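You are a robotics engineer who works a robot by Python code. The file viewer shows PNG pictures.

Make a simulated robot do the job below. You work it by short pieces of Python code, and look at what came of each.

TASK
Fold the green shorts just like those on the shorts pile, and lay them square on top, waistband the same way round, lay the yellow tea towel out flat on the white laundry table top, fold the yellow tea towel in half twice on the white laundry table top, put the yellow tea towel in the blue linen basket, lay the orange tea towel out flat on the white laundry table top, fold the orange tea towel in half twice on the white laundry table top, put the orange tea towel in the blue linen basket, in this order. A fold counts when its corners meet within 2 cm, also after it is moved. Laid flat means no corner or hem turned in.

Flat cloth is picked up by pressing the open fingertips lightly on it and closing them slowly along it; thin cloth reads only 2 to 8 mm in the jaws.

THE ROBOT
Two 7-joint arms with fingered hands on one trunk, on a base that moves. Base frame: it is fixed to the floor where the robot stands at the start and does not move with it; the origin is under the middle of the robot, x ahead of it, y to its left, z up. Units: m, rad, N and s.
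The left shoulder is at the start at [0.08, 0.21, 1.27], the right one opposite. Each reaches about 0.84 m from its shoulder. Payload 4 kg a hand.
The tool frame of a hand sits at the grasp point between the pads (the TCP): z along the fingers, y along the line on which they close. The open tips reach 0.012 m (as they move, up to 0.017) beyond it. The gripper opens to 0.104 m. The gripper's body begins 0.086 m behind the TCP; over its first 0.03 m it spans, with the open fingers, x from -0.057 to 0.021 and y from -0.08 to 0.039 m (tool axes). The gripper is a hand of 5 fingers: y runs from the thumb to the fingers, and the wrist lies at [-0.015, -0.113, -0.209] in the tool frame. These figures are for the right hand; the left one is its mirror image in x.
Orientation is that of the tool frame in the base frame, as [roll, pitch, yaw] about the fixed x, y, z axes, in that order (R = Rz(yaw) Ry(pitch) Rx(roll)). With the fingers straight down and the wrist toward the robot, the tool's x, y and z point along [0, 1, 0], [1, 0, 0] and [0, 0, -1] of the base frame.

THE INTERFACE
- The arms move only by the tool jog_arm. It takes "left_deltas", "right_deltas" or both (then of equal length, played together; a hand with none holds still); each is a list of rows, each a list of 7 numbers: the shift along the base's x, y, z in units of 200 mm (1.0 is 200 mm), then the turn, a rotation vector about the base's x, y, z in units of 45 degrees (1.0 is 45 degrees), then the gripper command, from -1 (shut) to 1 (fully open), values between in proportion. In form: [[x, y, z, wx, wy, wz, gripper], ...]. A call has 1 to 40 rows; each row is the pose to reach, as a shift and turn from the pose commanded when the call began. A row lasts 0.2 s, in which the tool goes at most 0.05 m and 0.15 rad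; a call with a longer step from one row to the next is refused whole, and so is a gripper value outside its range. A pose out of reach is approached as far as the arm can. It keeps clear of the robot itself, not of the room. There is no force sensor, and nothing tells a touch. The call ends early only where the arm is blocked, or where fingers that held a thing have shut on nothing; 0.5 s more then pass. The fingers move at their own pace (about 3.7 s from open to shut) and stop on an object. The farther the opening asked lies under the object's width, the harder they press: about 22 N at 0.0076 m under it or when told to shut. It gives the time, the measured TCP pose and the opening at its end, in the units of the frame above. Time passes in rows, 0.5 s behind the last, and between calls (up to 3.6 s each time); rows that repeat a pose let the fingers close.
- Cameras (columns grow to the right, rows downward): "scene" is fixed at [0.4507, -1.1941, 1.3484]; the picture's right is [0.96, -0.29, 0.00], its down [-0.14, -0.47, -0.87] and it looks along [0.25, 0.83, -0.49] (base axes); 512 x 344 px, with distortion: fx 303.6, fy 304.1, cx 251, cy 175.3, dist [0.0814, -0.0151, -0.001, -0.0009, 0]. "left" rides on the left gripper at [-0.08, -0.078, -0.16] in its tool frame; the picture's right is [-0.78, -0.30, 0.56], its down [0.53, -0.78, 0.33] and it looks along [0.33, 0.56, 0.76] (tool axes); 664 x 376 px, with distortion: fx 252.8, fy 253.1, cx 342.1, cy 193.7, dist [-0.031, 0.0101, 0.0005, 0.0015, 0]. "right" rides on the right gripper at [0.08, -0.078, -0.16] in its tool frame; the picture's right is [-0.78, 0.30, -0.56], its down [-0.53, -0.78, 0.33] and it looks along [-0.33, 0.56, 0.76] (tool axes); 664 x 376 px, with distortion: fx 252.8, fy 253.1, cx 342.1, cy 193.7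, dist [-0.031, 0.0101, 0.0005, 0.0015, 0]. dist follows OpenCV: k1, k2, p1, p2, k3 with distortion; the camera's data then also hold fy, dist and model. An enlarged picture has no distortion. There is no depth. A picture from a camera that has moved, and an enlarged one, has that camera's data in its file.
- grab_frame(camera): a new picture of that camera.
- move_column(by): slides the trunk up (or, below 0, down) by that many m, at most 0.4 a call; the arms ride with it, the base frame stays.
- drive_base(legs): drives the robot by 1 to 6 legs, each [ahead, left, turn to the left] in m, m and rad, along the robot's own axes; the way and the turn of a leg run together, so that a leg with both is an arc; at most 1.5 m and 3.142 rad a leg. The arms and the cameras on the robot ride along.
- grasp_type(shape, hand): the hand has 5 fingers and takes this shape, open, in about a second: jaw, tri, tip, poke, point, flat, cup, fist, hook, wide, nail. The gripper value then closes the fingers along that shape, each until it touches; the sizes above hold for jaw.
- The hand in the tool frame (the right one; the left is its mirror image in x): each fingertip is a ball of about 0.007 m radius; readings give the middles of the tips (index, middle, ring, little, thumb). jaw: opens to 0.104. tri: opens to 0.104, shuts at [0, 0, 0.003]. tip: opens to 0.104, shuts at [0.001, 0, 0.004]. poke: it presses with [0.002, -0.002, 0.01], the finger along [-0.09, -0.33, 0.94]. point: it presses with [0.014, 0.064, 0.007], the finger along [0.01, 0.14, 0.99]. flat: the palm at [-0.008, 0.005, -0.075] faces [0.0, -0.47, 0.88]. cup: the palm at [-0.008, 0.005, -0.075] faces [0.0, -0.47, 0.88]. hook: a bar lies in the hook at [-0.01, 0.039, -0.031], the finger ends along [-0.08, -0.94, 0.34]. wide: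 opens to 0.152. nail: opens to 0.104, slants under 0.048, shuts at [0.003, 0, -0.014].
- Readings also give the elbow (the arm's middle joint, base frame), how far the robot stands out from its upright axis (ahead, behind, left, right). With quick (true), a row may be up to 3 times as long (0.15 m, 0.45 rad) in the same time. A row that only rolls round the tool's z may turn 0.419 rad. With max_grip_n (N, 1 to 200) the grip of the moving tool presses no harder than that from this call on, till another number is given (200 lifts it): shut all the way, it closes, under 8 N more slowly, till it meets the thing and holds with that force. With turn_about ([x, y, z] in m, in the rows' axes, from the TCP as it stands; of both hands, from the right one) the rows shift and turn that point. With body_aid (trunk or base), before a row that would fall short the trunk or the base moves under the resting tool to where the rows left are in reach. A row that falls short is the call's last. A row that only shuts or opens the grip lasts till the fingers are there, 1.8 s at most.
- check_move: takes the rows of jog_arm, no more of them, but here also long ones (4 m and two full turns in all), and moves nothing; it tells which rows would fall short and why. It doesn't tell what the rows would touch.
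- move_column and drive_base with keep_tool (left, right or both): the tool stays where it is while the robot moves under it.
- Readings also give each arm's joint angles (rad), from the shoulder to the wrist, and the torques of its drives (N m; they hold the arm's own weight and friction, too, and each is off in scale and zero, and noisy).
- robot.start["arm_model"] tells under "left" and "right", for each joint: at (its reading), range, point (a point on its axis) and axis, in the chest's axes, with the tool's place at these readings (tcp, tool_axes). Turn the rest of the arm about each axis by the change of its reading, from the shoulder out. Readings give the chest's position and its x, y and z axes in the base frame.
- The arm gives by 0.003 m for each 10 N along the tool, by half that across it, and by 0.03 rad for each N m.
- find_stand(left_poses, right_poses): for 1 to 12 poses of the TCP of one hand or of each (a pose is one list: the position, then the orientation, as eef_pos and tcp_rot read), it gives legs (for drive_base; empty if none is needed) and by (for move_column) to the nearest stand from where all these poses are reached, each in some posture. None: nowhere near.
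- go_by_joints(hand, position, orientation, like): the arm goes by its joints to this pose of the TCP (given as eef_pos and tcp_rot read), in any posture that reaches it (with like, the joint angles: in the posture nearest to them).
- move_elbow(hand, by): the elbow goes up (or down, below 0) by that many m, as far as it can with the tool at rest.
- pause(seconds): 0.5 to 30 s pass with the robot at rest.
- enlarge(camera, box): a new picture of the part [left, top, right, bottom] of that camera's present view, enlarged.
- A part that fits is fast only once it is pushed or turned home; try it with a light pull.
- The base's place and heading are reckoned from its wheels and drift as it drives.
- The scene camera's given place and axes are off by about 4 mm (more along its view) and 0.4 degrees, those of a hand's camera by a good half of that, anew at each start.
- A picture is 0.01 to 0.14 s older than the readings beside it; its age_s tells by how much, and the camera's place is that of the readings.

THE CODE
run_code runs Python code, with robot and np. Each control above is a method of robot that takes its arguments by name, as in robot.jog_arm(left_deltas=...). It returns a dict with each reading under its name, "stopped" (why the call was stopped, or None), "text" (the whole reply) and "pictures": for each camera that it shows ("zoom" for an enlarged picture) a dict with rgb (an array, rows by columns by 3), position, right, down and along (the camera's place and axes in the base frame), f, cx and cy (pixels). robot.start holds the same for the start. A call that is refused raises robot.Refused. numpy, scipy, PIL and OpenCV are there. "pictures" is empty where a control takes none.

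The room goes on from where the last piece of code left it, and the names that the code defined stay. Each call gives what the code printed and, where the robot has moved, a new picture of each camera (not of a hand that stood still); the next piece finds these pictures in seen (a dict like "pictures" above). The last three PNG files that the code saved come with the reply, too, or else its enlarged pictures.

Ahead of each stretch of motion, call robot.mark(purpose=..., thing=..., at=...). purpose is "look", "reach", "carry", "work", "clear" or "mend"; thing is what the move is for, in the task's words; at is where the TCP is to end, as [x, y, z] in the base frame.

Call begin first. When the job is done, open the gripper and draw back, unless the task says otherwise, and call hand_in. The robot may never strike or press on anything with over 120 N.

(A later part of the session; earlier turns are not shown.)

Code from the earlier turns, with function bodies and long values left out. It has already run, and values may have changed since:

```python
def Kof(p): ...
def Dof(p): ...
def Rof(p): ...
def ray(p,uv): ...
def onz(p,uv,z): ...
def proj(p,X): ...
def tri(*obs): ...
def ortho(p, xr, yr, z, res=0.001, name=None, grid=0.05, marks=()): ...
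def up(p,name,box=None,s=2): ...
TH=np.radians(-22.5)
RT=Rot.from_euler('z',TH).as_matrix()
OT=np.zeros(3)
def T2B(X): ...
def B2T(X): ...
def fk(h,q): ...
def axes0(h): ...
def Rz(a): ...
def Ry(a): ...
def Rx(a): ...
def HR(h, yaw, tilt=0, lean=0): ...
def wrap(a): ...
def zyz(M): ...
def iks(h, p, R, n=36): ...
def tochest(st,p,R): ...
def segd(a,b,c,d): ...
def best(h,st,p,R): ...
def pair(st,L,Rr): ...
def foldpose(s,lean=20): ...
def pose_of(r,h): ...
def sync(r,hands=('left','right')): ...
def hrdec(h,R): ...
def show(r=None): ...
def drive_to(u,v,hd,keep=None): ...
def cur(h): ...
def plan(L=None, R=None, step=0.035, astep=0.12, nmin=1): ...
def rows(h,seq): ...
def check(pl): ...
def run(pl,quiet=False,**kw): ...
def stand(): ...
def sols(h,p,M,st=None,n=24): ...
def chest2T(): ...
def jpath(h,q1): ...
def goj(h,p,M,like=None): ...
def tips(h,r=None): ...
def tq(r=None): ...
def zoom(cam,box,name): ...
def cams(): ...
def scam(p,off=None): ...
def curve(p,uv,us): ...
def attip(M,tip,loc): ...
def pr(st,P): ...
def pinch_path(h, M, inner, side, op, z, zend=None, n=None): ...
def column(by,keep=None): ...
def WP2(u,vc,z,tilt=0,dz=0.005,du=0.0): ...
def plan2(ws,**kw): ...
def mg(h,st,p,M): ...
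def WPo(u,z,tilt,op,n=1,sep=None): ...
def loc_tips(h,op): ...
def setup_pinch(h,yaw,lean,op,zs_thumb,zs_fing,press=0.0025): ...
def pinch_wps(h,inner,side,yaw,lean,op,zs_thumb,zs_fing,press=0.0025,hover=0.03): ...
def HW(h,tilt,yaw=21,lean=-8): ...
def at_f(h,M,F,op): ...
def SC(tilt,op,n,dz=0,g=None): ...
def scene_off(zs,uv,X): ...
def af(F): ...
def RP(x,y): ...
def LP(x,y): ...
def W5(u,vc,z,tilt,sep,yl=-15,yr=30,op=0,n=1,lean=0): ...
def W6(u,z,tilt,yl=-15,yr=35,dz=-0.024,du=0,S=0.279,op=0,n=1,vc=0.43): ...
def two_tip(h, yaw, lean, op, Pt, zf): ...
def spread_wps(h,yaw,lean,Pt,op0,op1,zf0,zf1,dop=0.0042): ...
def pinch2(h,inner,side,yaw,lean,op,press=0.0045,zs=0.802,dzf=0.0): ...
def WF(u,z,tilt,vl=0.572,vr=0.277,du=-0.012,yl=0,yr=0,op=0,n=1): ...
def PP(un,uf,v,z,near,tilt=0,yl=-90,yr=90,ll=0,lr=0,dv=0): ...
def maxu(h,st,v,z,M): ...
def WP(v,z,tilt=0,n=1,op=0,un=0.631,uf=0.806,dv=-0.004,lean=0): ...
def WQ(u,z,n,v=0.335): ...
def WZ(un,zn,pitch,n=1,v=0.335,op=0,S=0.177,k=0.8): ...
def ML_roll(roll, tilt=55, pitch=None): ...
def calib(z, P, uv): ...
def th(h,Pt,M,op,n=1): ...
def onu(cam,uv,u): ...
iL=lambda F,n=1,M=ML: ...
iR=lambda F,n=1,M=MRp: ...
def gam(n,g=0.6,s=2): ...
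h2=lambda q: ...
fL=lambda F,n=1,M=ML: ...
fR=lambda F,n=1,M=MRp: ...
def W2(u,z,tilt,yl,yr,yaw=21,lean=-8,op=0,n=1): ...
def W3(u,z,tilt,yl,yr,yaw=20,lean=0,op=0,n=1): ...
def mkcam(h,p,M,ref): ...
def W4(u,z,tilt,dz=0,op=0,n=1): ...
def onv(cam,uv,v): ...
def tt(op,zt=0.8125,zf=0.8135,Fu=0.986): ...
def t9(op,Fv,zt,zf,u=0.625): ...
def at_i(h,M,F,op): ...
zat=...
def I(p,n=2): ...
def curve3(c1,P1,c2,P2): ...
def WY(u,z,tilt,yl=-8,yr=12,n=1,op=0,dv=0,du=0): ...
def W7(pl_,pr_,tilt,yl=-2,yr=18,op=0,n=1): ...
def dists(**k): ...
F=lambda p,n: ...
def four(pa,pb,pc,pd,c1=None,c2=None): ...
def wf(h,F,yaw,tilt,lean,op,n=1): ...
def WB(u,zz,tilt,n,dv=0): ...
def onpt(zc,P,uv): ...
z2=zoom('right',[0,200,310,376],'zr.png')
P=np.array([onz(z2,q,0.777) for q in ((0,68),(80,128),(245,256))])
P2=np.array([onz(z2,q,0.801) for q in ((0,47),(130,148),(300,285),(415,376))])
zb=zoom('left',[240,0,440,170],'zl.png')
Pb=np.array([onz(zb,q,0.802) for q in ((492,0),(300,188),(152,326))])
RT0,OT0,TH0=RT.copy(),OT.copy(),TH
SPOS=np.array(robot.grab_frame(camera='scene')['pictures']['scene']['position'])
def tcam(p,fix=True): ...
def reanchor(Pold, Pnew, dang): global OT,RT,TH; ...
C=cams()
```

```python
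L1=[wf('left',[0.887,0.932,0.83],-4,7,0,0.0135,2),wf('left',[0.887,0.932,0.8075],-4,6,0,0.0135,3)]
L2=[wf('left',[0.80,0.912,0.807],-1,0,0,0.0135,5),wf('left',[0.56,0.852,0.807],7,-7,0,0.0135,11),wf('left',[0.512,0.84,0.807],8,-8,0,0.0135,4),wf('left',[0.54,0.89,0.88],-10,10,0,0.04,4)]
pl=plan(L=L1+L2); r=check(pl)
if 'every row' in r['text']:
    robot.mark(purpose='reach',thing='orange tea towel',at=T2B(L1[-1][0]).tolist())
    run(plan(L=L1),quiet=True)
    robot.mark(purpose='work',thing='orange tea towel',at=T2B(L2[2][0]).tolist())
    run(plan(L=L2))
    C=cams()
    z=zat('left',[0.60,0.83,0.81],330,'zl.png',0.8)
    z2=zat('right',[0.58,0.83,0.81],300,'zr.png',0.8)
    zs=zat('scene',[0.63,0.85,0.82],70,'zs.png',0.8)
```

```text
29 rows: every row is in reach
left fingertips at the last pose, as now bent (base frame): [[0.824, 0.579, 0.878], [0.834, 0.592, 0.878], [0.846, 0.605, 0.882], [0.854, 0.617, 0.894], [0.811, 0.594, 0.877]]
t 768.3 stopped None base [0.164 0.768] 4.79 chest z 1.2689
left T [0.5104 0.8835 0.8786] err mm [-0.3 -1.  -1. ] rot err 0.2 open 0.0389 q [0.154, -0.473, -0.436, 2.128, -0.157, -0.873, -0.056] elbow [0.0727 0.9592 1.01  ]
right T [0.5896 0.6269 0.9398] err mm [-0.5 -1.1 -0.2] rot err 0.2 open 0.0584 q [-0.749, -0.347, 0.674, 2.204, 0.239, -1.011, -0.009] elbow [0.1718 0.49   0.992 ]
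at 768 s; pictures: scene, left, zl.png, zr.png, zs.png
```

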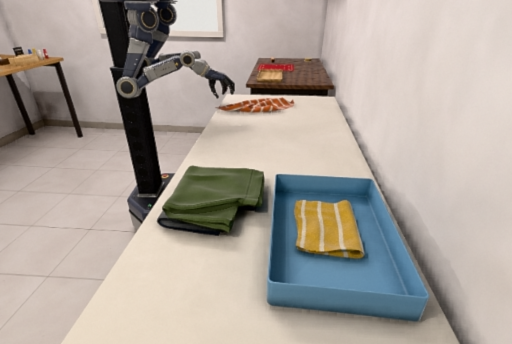

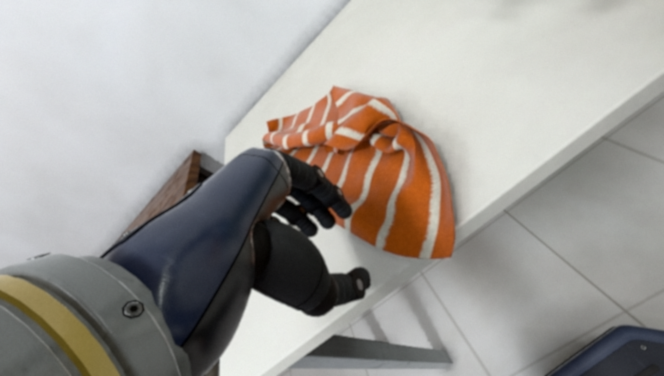

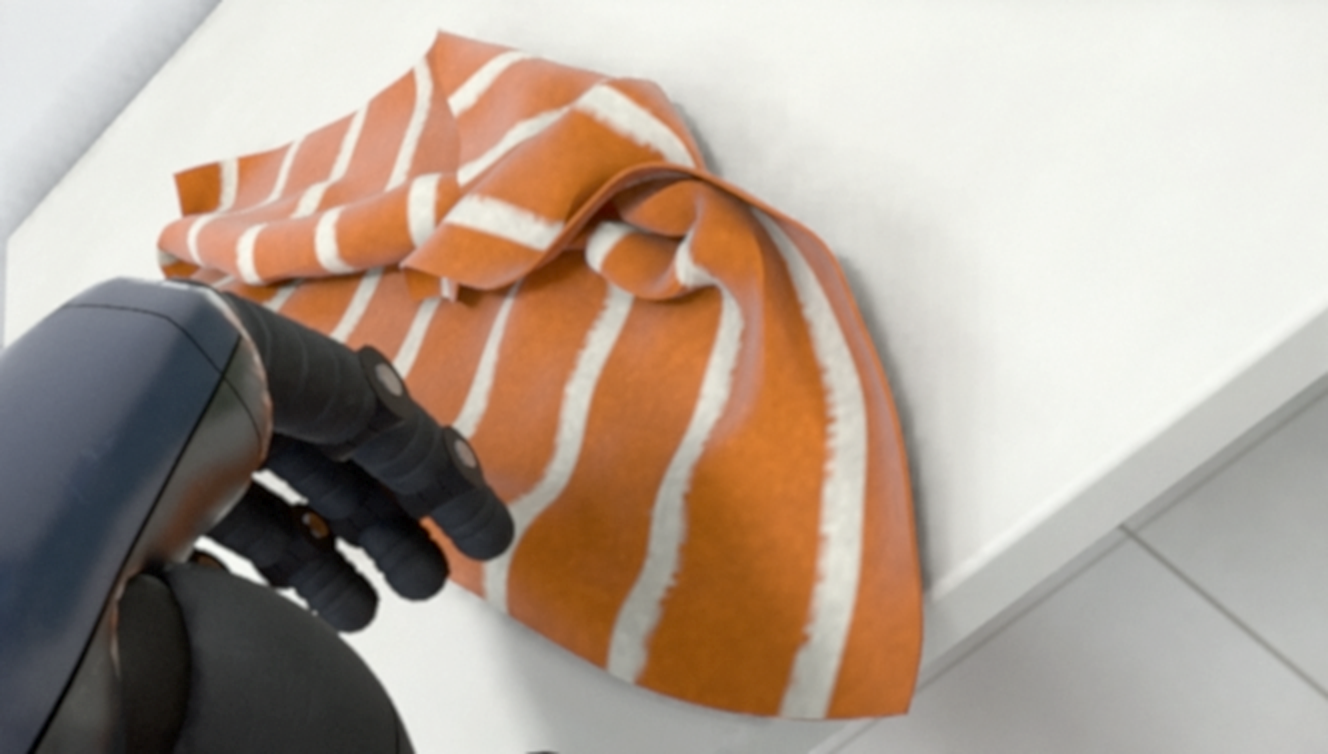

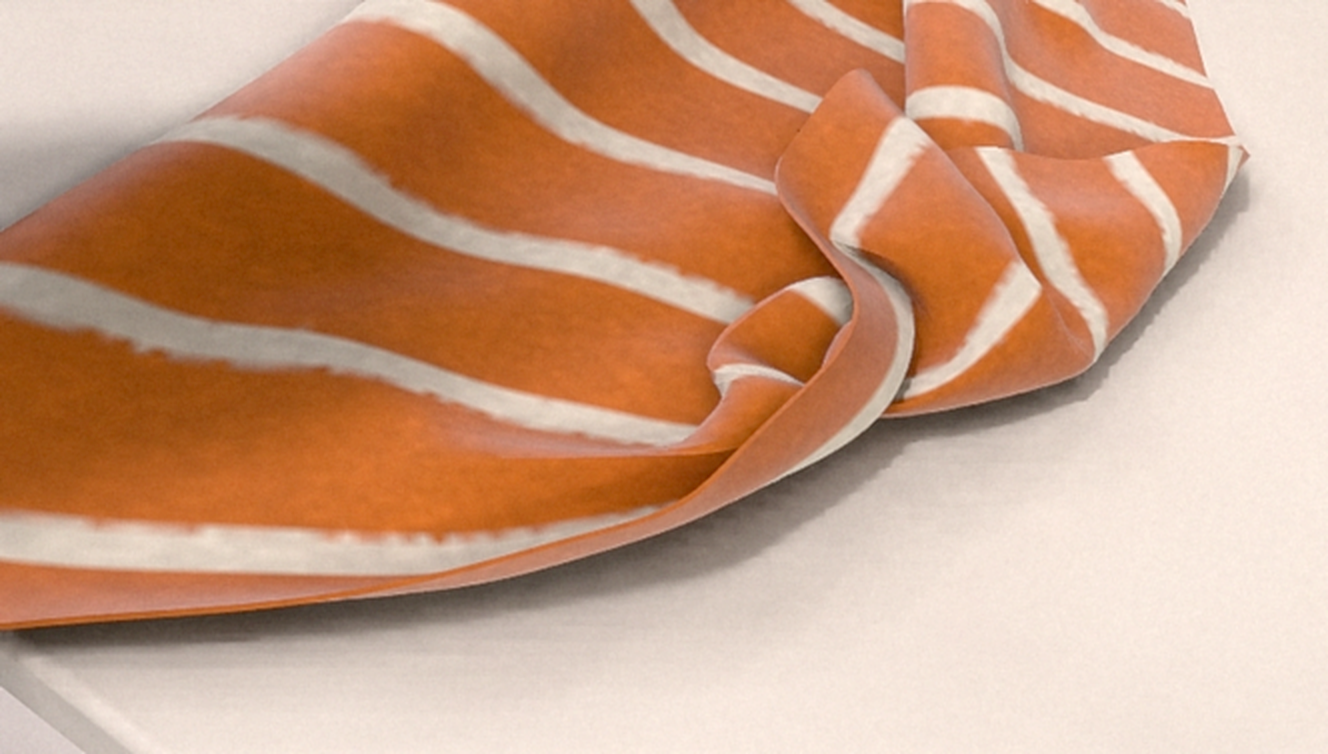

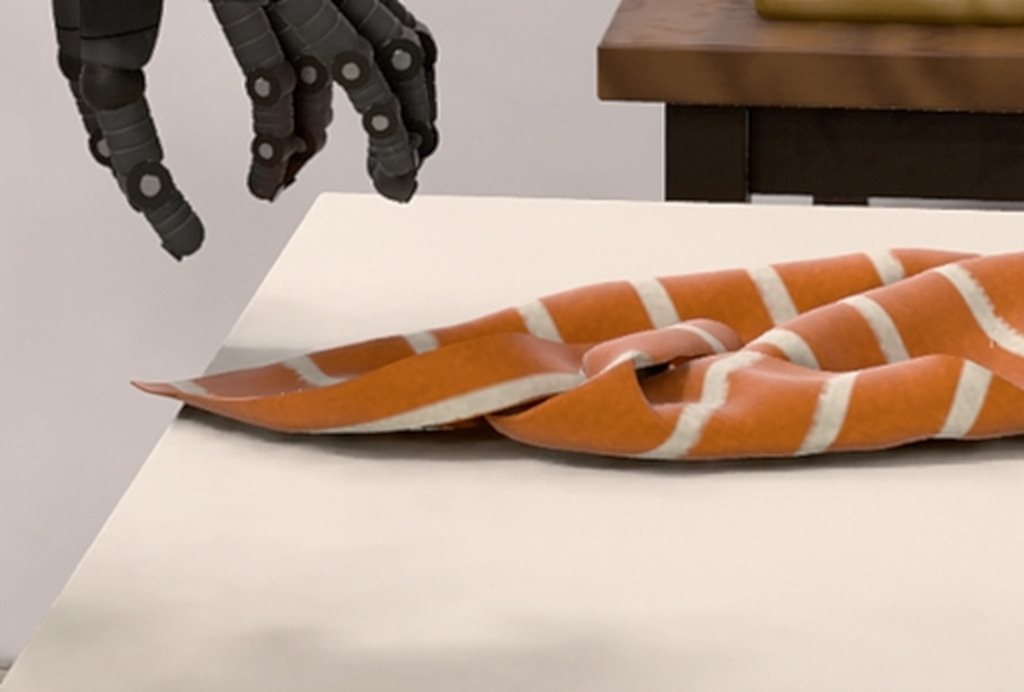

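```python
z=zat('left',[0.72,0.85,0.83],120,'zl.png',0.8)
z2=zat('right',[0.74,0.87,0.82],330,'zr.png',0.8)
zs=zat('scene',[0.80,0.85,0.83],65,'zs.png',0.8)
```

```text
at 768 s; pictures: zl.png, zr.png, zs.png
```

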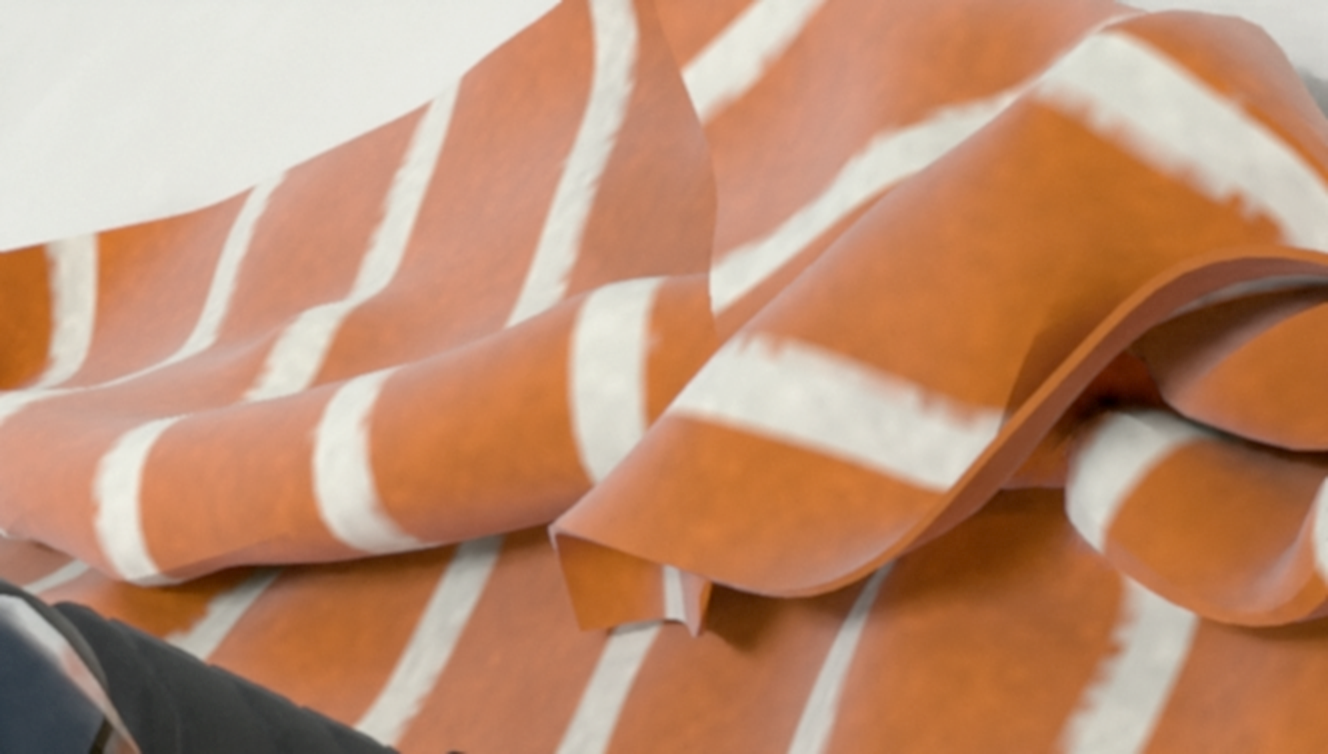

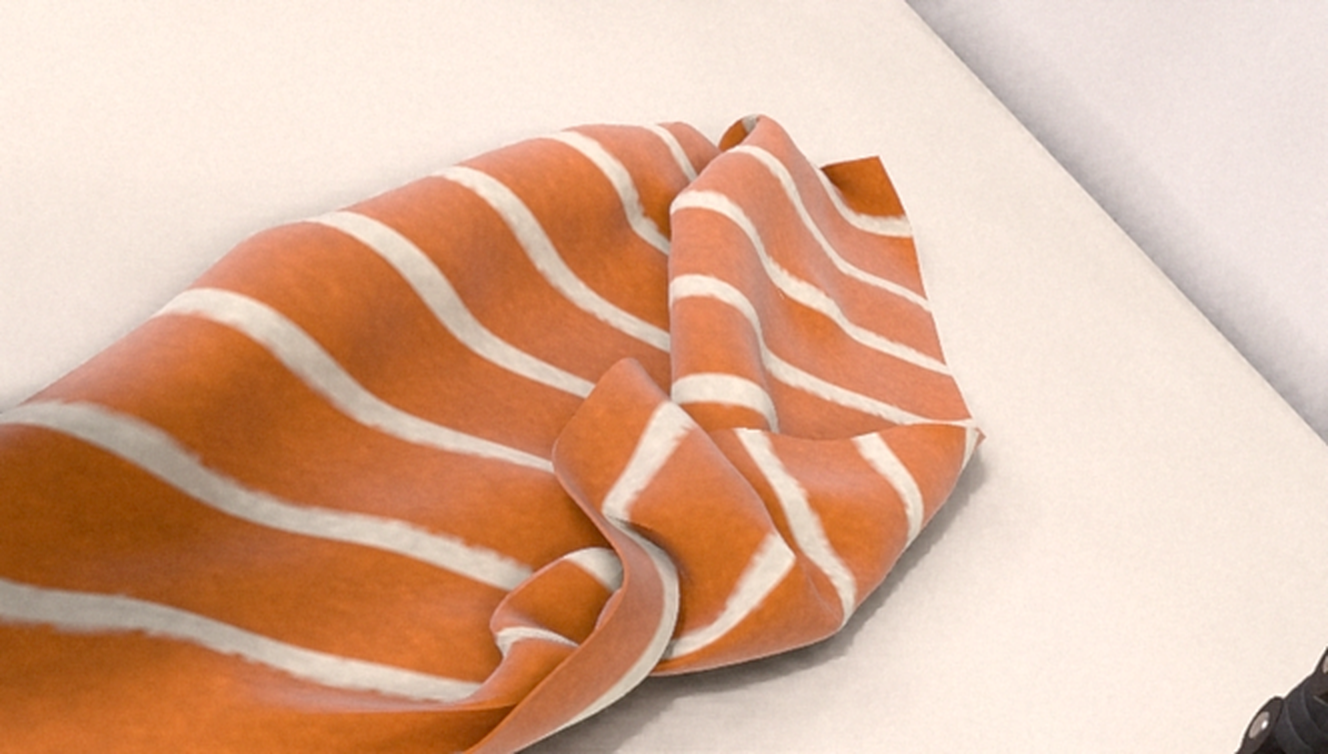

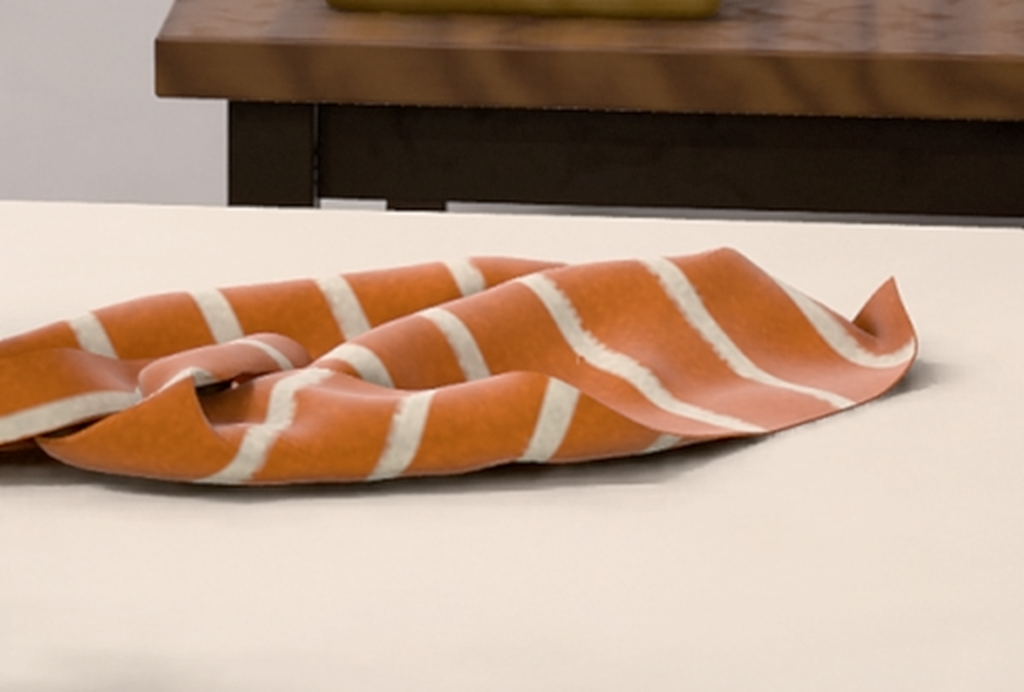

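```python
z=zat('left',[0.49,0.82,0.81],150,'zl.png',0.8)
z2=zat('right',[0.49,0.82,0.81],150,'zr.png',0.8)
ortho(C['left'],(0.44,0.62),(0.74,0.94),0.806,0.0003,'o1.png',0.02)
```

```text
at 768 s; pictures: zl.png, zr.png, o1.png
```

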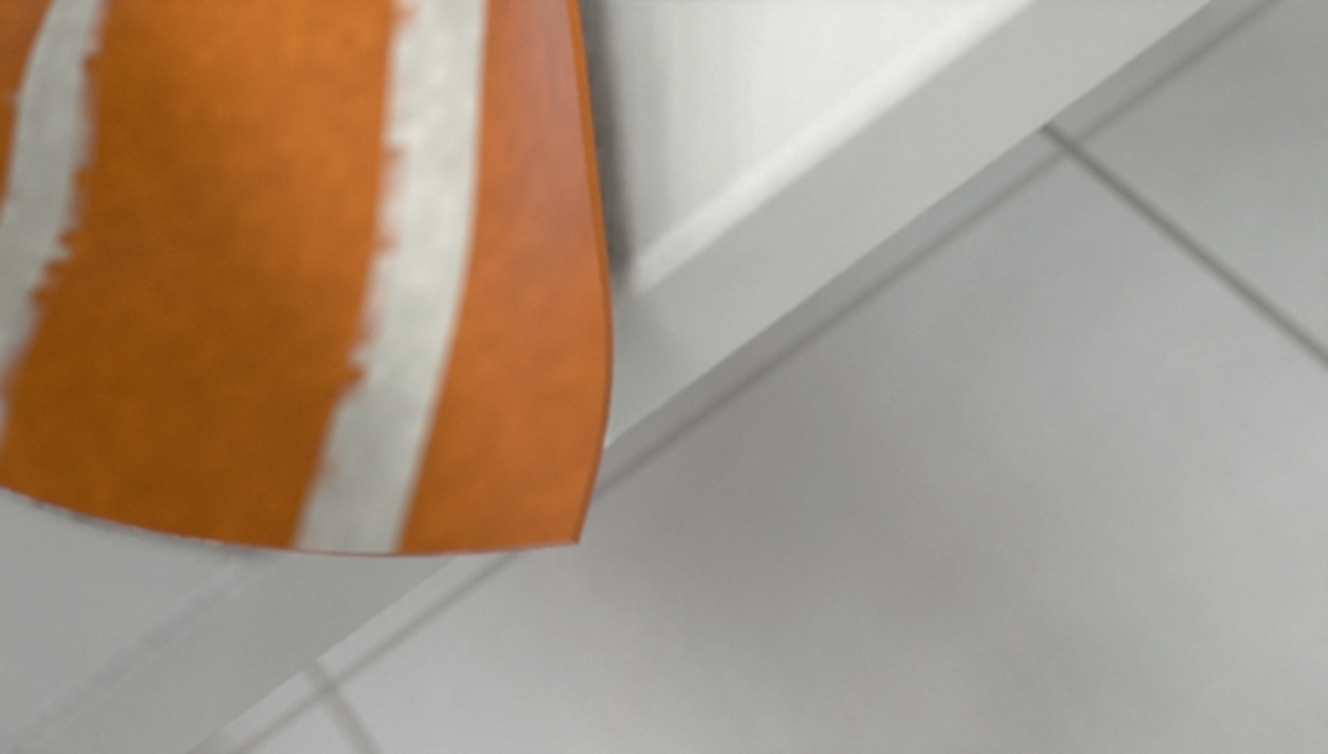

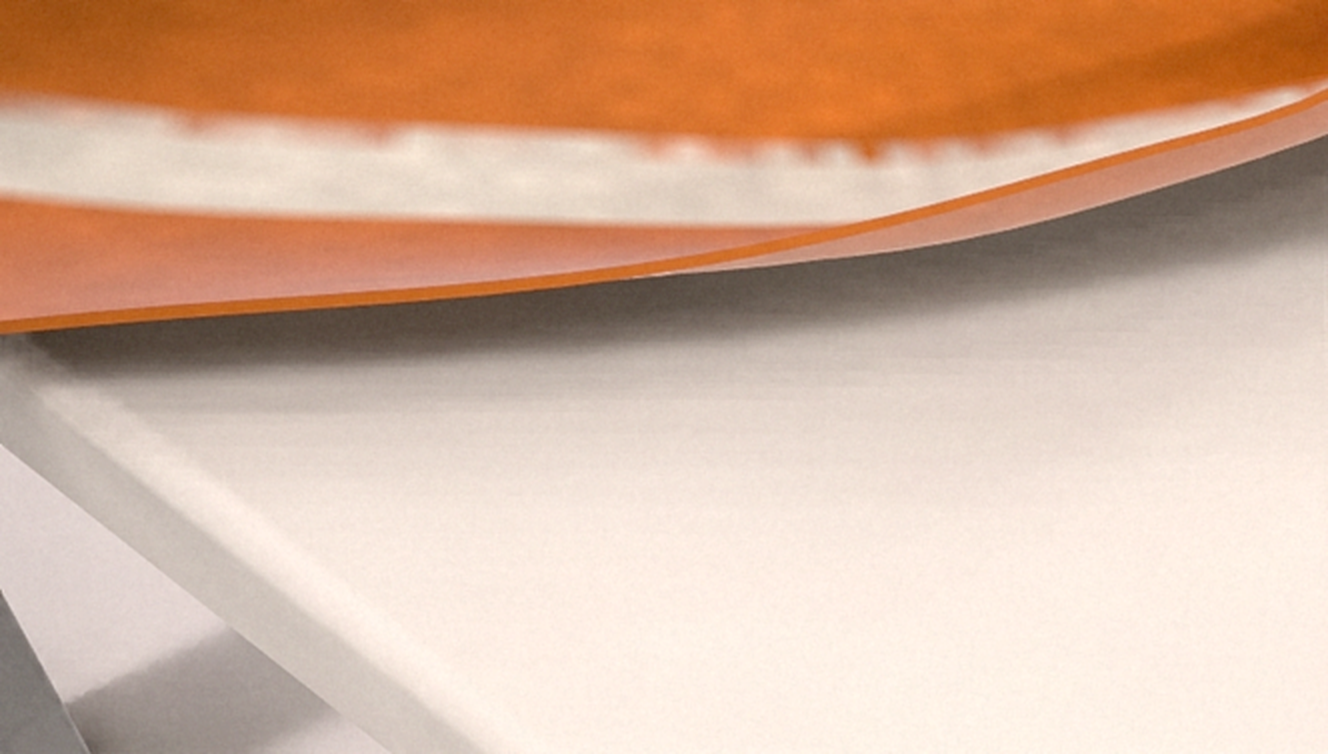

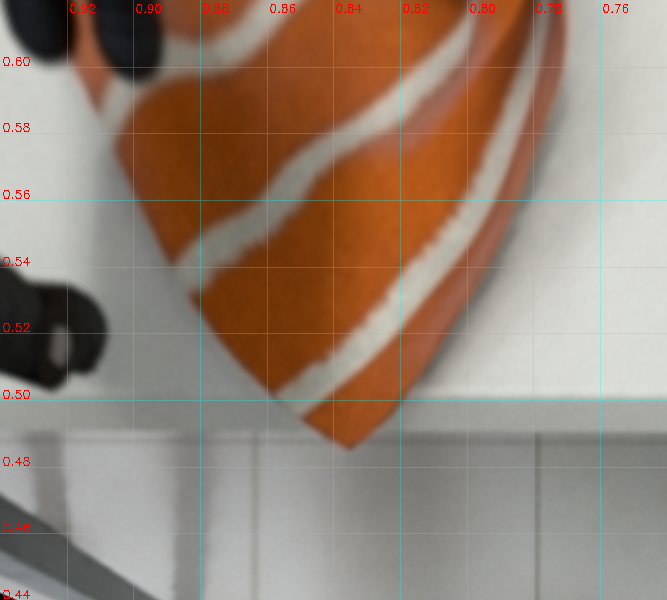

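```python
v0=0.834
L=[th('left',[0.445,v0+0.02,0.83],HR('left',-2,28,0),0.055,3),th('left',[0.455,v0,0.782],HR('left',4,42,0),0.055,3),th('left',[0.489,v0,0.785],HR('left',4,45,0),0.042,3)]
L2=[th('left',[0.491,v0,0.799],HR('left',4,30,0),0.021,5),th('left',[0.496,v0,0.810],HR('left',4,16,0),0.0135,3),th('left',[0.503,v0,0.813],HR('left',4,14,0),0.0,4),th('left',[0.503,v0,0.816],HR('left',4,14,0),0.0,2)]
pl=plan(L=L+L2); r=check(pl)
for w in L+L2: print((w[0]+w[1]@loc_tips('left',w[2])[1]).round(4),(w[0]+w[1]@loc_tips('left',w[2])[0]).round(4))
if 'every row' in r['text']:
    robot.mark(purpose='reach',thing='orange tea towel',at=T2B(L2[-1][0]).tolist())
    run(pl,max_grip_n=20)
    C=cams()
    z=zat('left',[0.50,0.83,0.82],170,'zl.png',0.8)
    zs=zat('scene',[0.52,0.83,0.82],35,'zs.png',0.8)
```

```text
23 rows: every row is in reach
left fingertips at the last pose, as now bent (base frame): [[0.819, 0.53, 0.823], [0.825, 0.546, 0.823], [0.831, 0.562, 0.827], [0.835, 0.576, 0.839], [0.771, 0.555, 0.811]]
[0.5078 0.8623 0.8615] [0.5071 0.8458 0.8619]
[0.5072 0.8482 0.8277] [0.508  0.8317 0.828 ]
[0.5295 0.8474 0.8242] [0.5304 0.8309 0.8245]
[0.5221 0.8467 0.8157] [0.5231 0.8302 0.816 ]
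[0.523  0.8464 0.8164] [0.5241 0.8299 0.8168]
[0.5171 0.8455 0.8152] [0.5182 0.829  0.8156]
[0.5171 0.8455 0.8182] [0.5182 0.829  0.8186]
t 774.9 stopped None base [0.164 0.768] 4.79 chest z 1.2693
left T [0.5088 0.8339 0.8199] err mm [-0.8 -0.6 -0.7] rot err 0.2 open 0.0 q [-0.244, -0.361, -0.503, 1.826, -0.888, -0.895, 0.998] elbow [0.1038 1.0163 0.9951]
right T [0.5897 0.627  0.9398] err mm [-0.4 -1.1 -0.2] rot err 0.2 open 0.0584 q [-0.749, -0.349, 0.674, 2.203, 0.237, -1.009, -0.009] elbow [0.1709 0.4895 0.993 ]
at 776 s; pictures: scene, left, zl.png, zs.png
```

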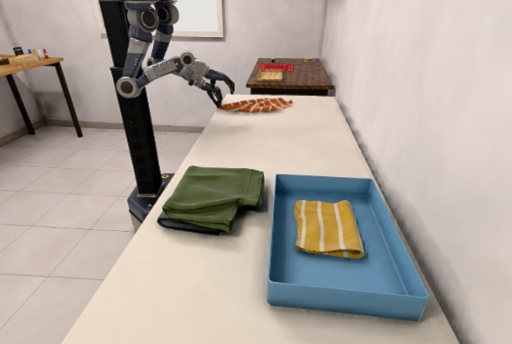

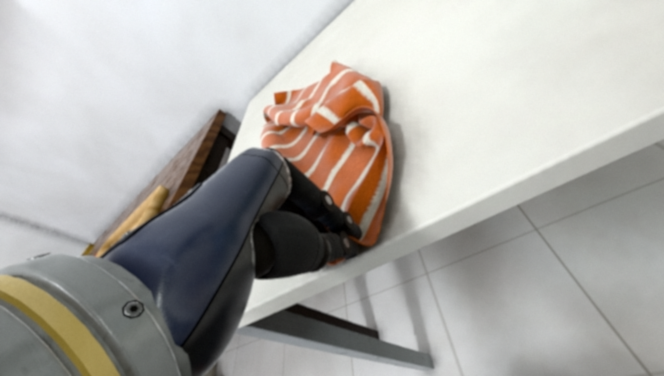

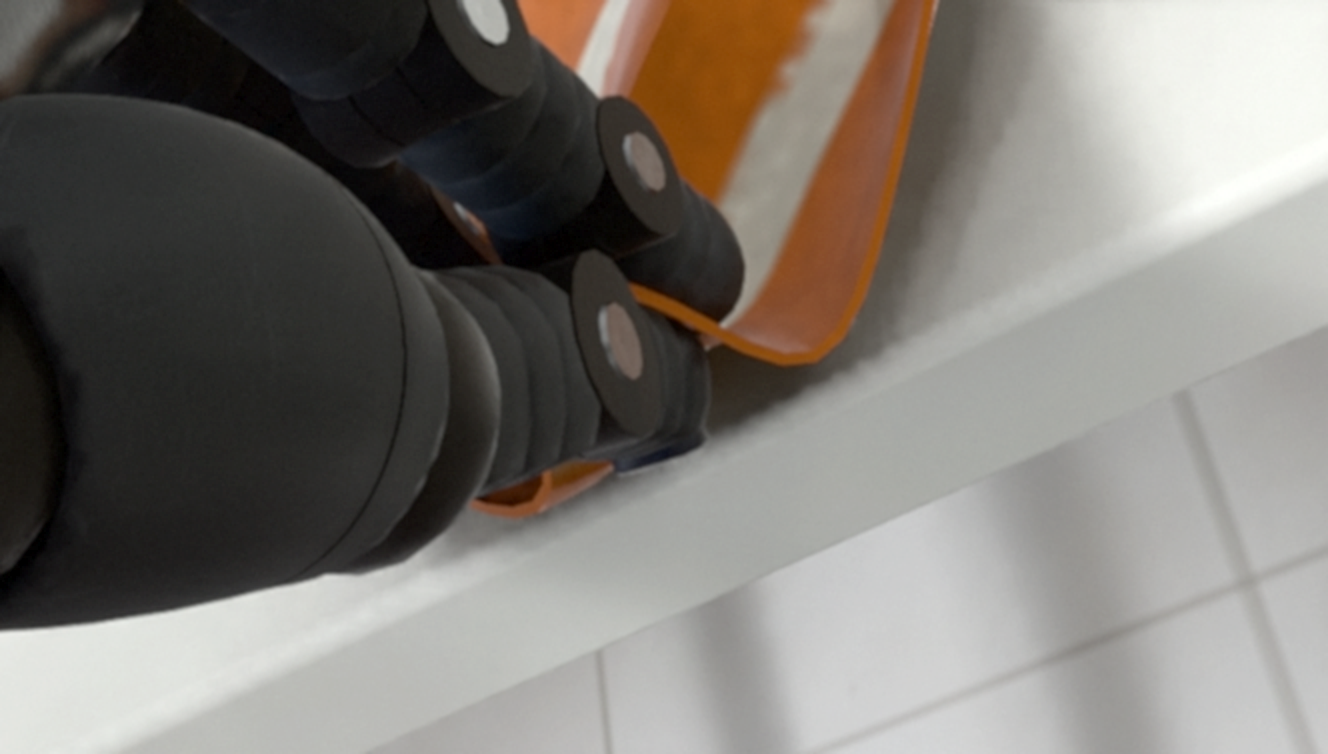

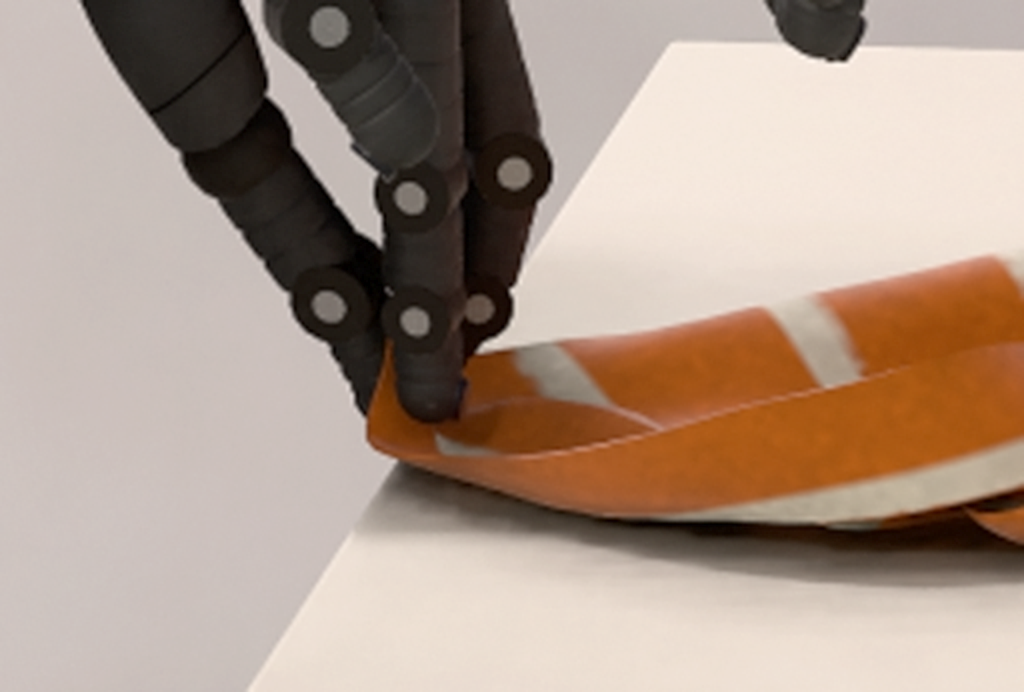

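```python
L=[([0.56,0.835,0.93],HR('left',0,28,0),0,4),([0.68,0.84,1.12],HR('left',-8,45,0),0,7),([0.73,0.84,1.37],HR('left',-15,62,0),0,8)]
R=[([0.61,0.60,0.97],HR('right',14,20,-10),0.06,4),([0.64,0.58,1.03],HR('right',12,28,-30),0.06,7),([0.66,0.60,1.07],HR('right',10,30,-48),0.06,8)]
pl=plan(L=L,R=R); r=check(pl)
if 'every row' in r['text']:
    robot.mark(purpose='work',thing='orange tea towel',at=T2B(L[-1][0]).tolist())
    run(pl)
    C=cams()
    zs=zat('scene',[0.73,0.84,1.1],170,'zs.png',0.8)
    z2=zat('right',[0.73,0.84,1.1],500,'zr.png',0.8)
```

```text
19 rows: every row is in reach
left fingertips at the last pose, as now bent (base frame): [[1.0, 0.449, 1.372], [1.011, 0.466, 1.368], [1.017, 0.48, 1.369], [1.018, 0.498, 1.378], [1.002, 0.459, 1.365]]
right fingertips at the last pose, as now bent (base frame): [[0.868, 0.269, 1.09], [0.871, 0.256, 1.079], [0.872, 0.241, 1.07], [0.87, 0.222, 1.068], [0.805, 0.28, 1.049]]
t 780.1 stopped None base [0.164 0.768] 4.79 chest z 1.269
left T [0.7297 0.8388 1.3703] err mm [-0.3 -1.2  0.3] rot err 0.1 open 0.0 q [-0.134, 0.949, -0.232, 1.953, 0.047, -1.148, 0.178] elbow [0.456  0.9794 1.079 ]
right T [0.6602 0.5991 1.0705] err mm [ 0.2 -0.9  0.5] rot err 0.4 open 0.0584 q [-0.284, 0.466, 1.159, 1.798, 1.023, -1.799, -0.499] elbow [0.3718 0.632  0.998 ]
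at 782 s; pictures: scene, right, left, zs.png, zr.png
```

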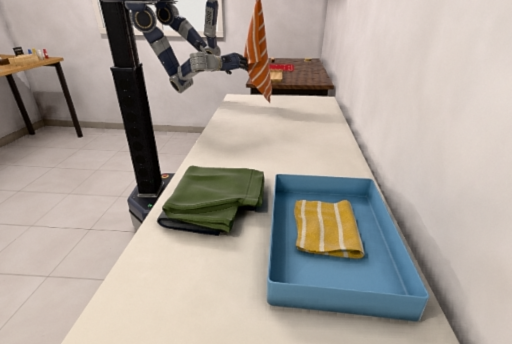

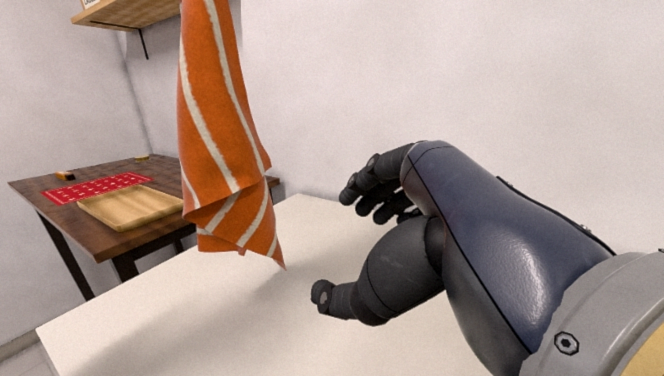

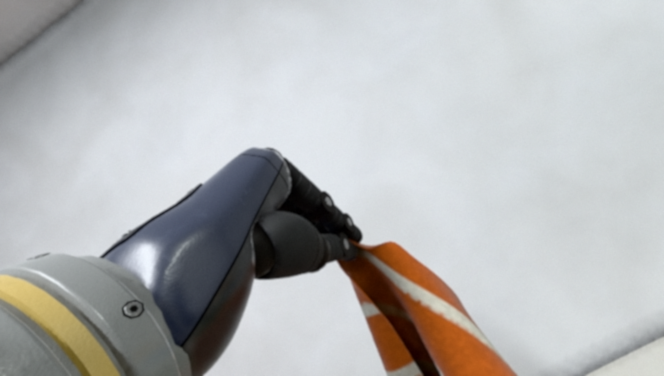

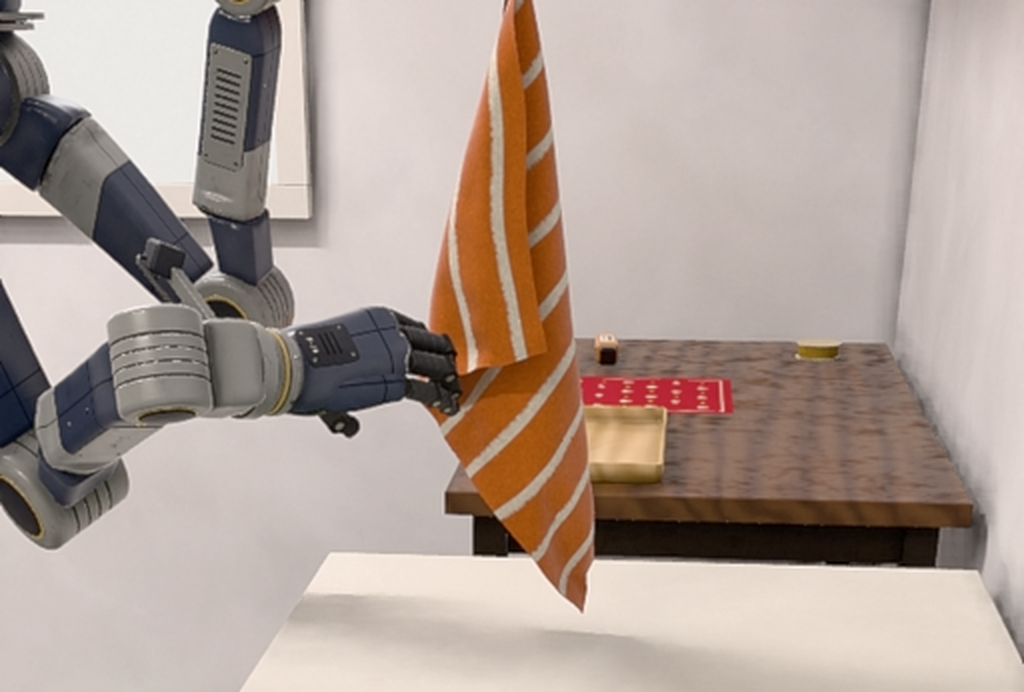

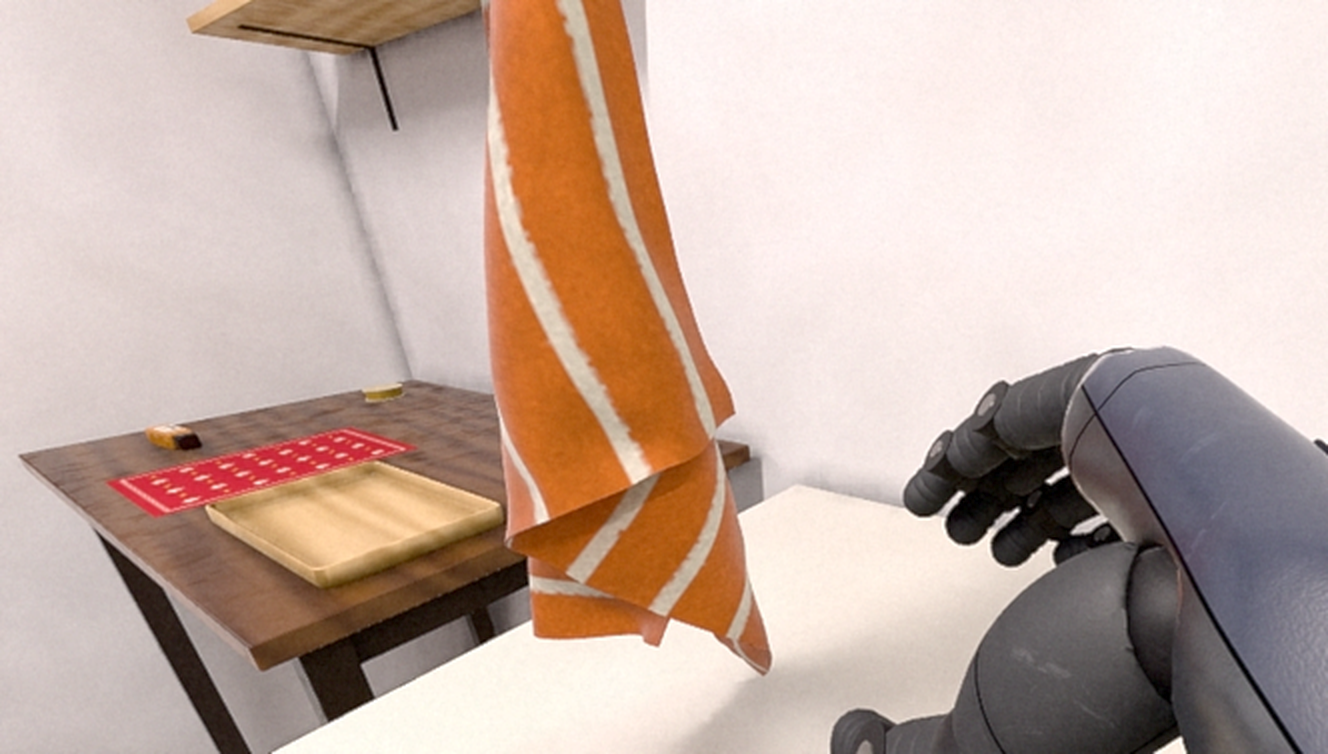

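```python
zs=zat('scene',[0.72,0.78,1.06],60,'zs.png',0.8)
z2=zat('right',[0.75,0.81,1.07],160,'zr.png',0.8)
print(tips('right').round(4)); print(proj(zs,tips('right'))*2)
```

```text
[[0.6907 0.6111 1.09  ]
 [0.6984 0.6015 1.0797]
 [0.7058 0.5884 1.0708]
 [0.7118 0.5696 1.0689]
 [0.6291 0.5959 1.0492]]
[[369.6327 341.591 ]
 [392.8634 386.3131]
 [414.0641 428.3214]
 [428.2282 448.638 ]
 [150.3559 496.9748]]
at 786 s; pictures: zs.png, zr.png
```

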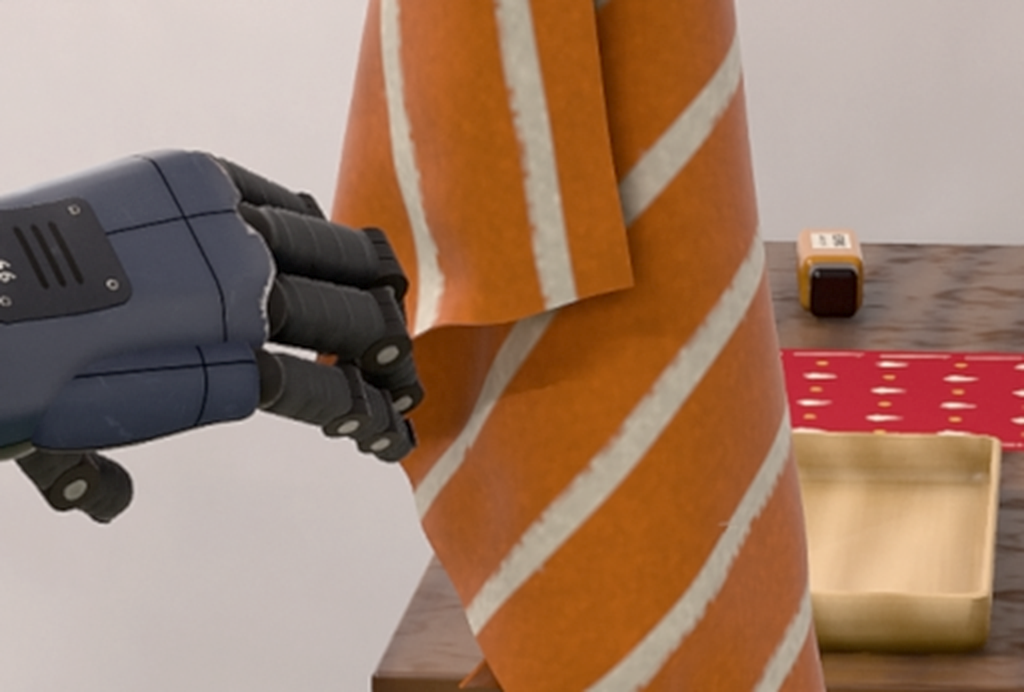

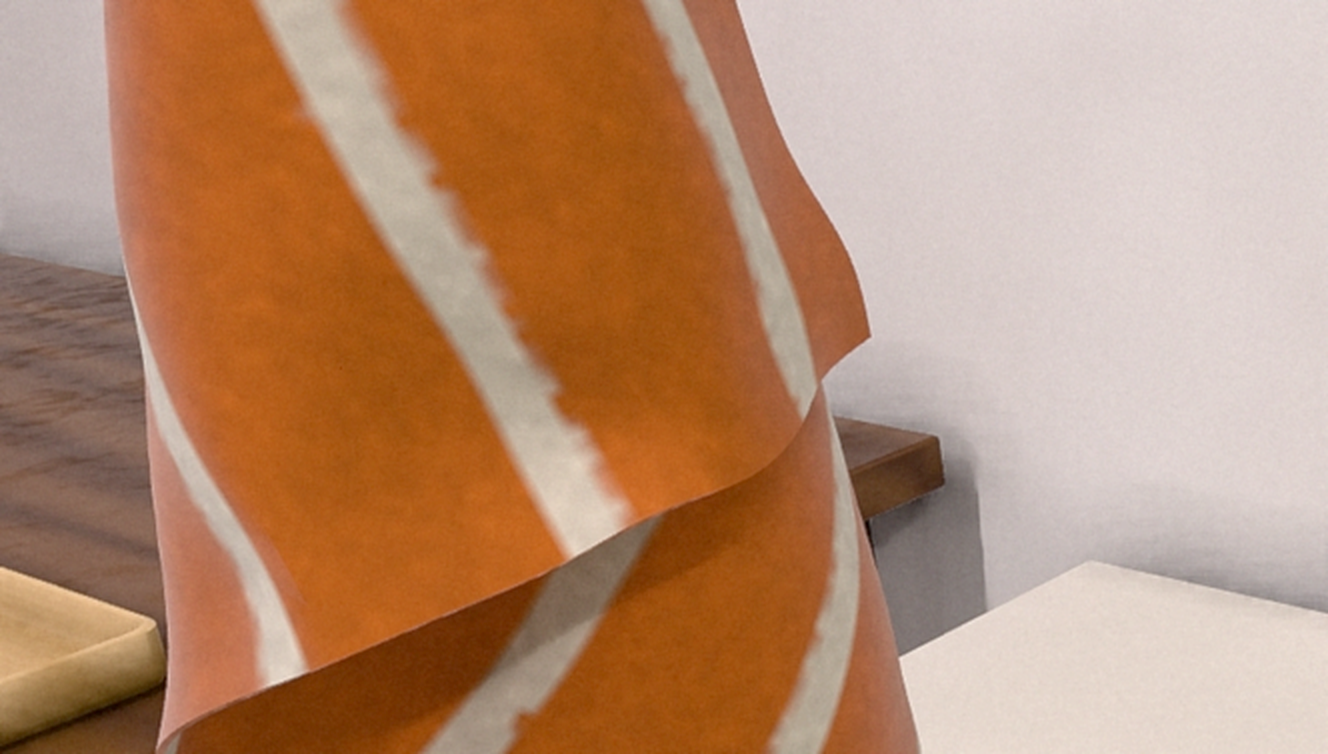

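```python
zc=onpt(zs,tips('right')[4],h2((106,490)))
for a,b in (((633,287),(871,336)),((577,300),(818,385)),((546,310),(802,420)),((441,327),(632,521)),((414,334),(572,558))):
    print(tri((zc,h2(a)),(z2,h2(b))))
print(zc['position']-zs['position'])
```

```text
(array([0.7663, 0.7764, 1.0787]), [0.0005, 0.0005])
(array([0.7493, 0.7719, 1.0752]), [0.0005, 0.0005])
(array([0.7401, 0.7663, 1.0729]), [0.0003, 0.0003])
(array([0.7071, 0.7686, 1.0666]), [0.0, 0.0])
(array([0.6982, 0.7719, 1.0636]), [0.0003, 0.0003])
[ 0.0125  0.0017 -0.0019]
at 786 s; pictures: none, as the robot has not moved
```

```python
st=(0.164,0.768,4.8,1.27)
for P in ([0.73,0.84,1.37],[0.66,0.80,1.36],[0.62,0.76,1.35],[0.58,0.76,1.35]):
    print(P,[(y,t,mg('left',st,np.array(P),HR('left',y,t,0))) for y in (-70,-85,-100) for t in (55,70)])
for P in ([0.66,0.76,1.07],[0.60,0.72,1.06],[0.55,0.72,1.06]):
    print(P,[(y,t,l,mg('right',st,np.array(P),HR('right',y,t,l))) for y in (0,20,40) for t,l in ((0,-60),(20,-60))])
```

```text
[0.73, 0.84, 1.37] [(-70, 55, 0.52), (-70, 70, 0.57), (-85, 55, 0.51), (-85, 70, 0.55), (-100, 55, 0.33), (-100, 70, 0.46)]
[0.66, 0.8, 1.36] [(-70, 55, 0.52), (-70, 70, 0.6), (-85, 55, 0.51), (-85, 70, 0.6), (-100, 55, 0.53), (-100, 70, 0.51)]
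[0.62, 0.76, 1.35] [(-70, 55, 0.51), (-70, 70, 0.58), (-85, 55, 0.57), (-85, 70, 0.55), (-100, 55, 0.5), (-100, 70, 0.49)]
[0.58, 0.76, 1.35] [(-70, 55, 0.54), (-70, 70, 0.58), (-85, 55, 0.58), (-85, 70, 0.57), (-100, 55, 0.58), (-100, 70, 0.58)]
[0.66, 0.76, 1.07] [(0, 0, -60, 0.58), (0, 20, -60, 0.34), (20, 0, -60, 0.51), (20, 20, -60, 0.58), (40, 0, -60, 0.56), (40, 20, -60, 0.57)]
[0.6, 0.72, 1.06] [(0, 0, -60, 0.45), (0, 20, -60, 0.45), (20, 0, -60, 0.59), (20, 20, -60, 0.71), (40, 0, -60, 0.57), (40, 20, -60, 0.51)]
[0.55, 0.72, 1.06] [(0, 0, -60, 0.29), (0, 20, -60, 0.33), (20, 0, -60, 0.54), (20, 20, -60, 0.55), (40, 0, -60, 0.52), (40, 20, -60, 0.5)]
at 786 s; pictures: none, as the robot has not moved
```

```python
L=[([0.68,0.82,1.36],HR('left',-87,62,0),0,13)]
R=[([0.65,0.655,1.10],HR('right',24,10,-58),0.05,13)]
pl=plan(L=L,R=R); r=check(pl)
if 'every row' in r['text']:
    robot.mark(purpose='work',thing='orange tea towel',at=T2B(L[-1][0]).tolist())
    run(pl)
    C=cams()
    zs=zat('scene',[0.66,0.75,1.08],60,'zs.png',0.8)
    z2=zat('right',[0.65,0.77,1.07],300,'zr.png',0.8)
    print(proj(zs,tips('right'))*2)
```

```text
13 rows: every row is in reach
left fingertips at the last pose, as now bent (base frame): [[0.938, 0.459, 1.36], [0.955, 0.452, 1.358], [0.971, 0.45, 1.359], [0.988, 0.456, 1.368], [0.946, 0.459, 1.354]]
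right fingertips at the last pose, as now bent (base frame): [[0.885, 0.33, 1.109], [0.888, 0.321, 1.095], [0.89, 0.309, 1.083], [0.893, 0.291, 1.077], [0.812, 0.327, 1.091]]
t 791.6 stopped None base [0.164 0.768] 4.79 chest z 1.2699
left T [0.6802 0.8192 1.3597] err mm [ 0.2 -0.8 -0.3] rot err 0.2 open 0.0 q [0.089, 1.152, -0.031, 1.222, 1.777, -1.511, -0.775] elbow [0.4852 1.0334 1.13  ]
right T [0.6499 0.6537 1.0998] err mm [-0.1 -1.3 -0.2] rot err 0.3 open 0.0506 q [0.075, 0.569, 0.524, 1.63, 1.093, -1.948, -0.033] elbow [0.4058 0.5793 1.008 ]
[[548.5711 301.8158]
 [568.2642 358.4674]
 [586.9344 408.7936]
 [615.7902 440.0617]
 [340.0889 374.5485]]
at 793 s; pictures: scene, right, left, zs.png, zr.png
```

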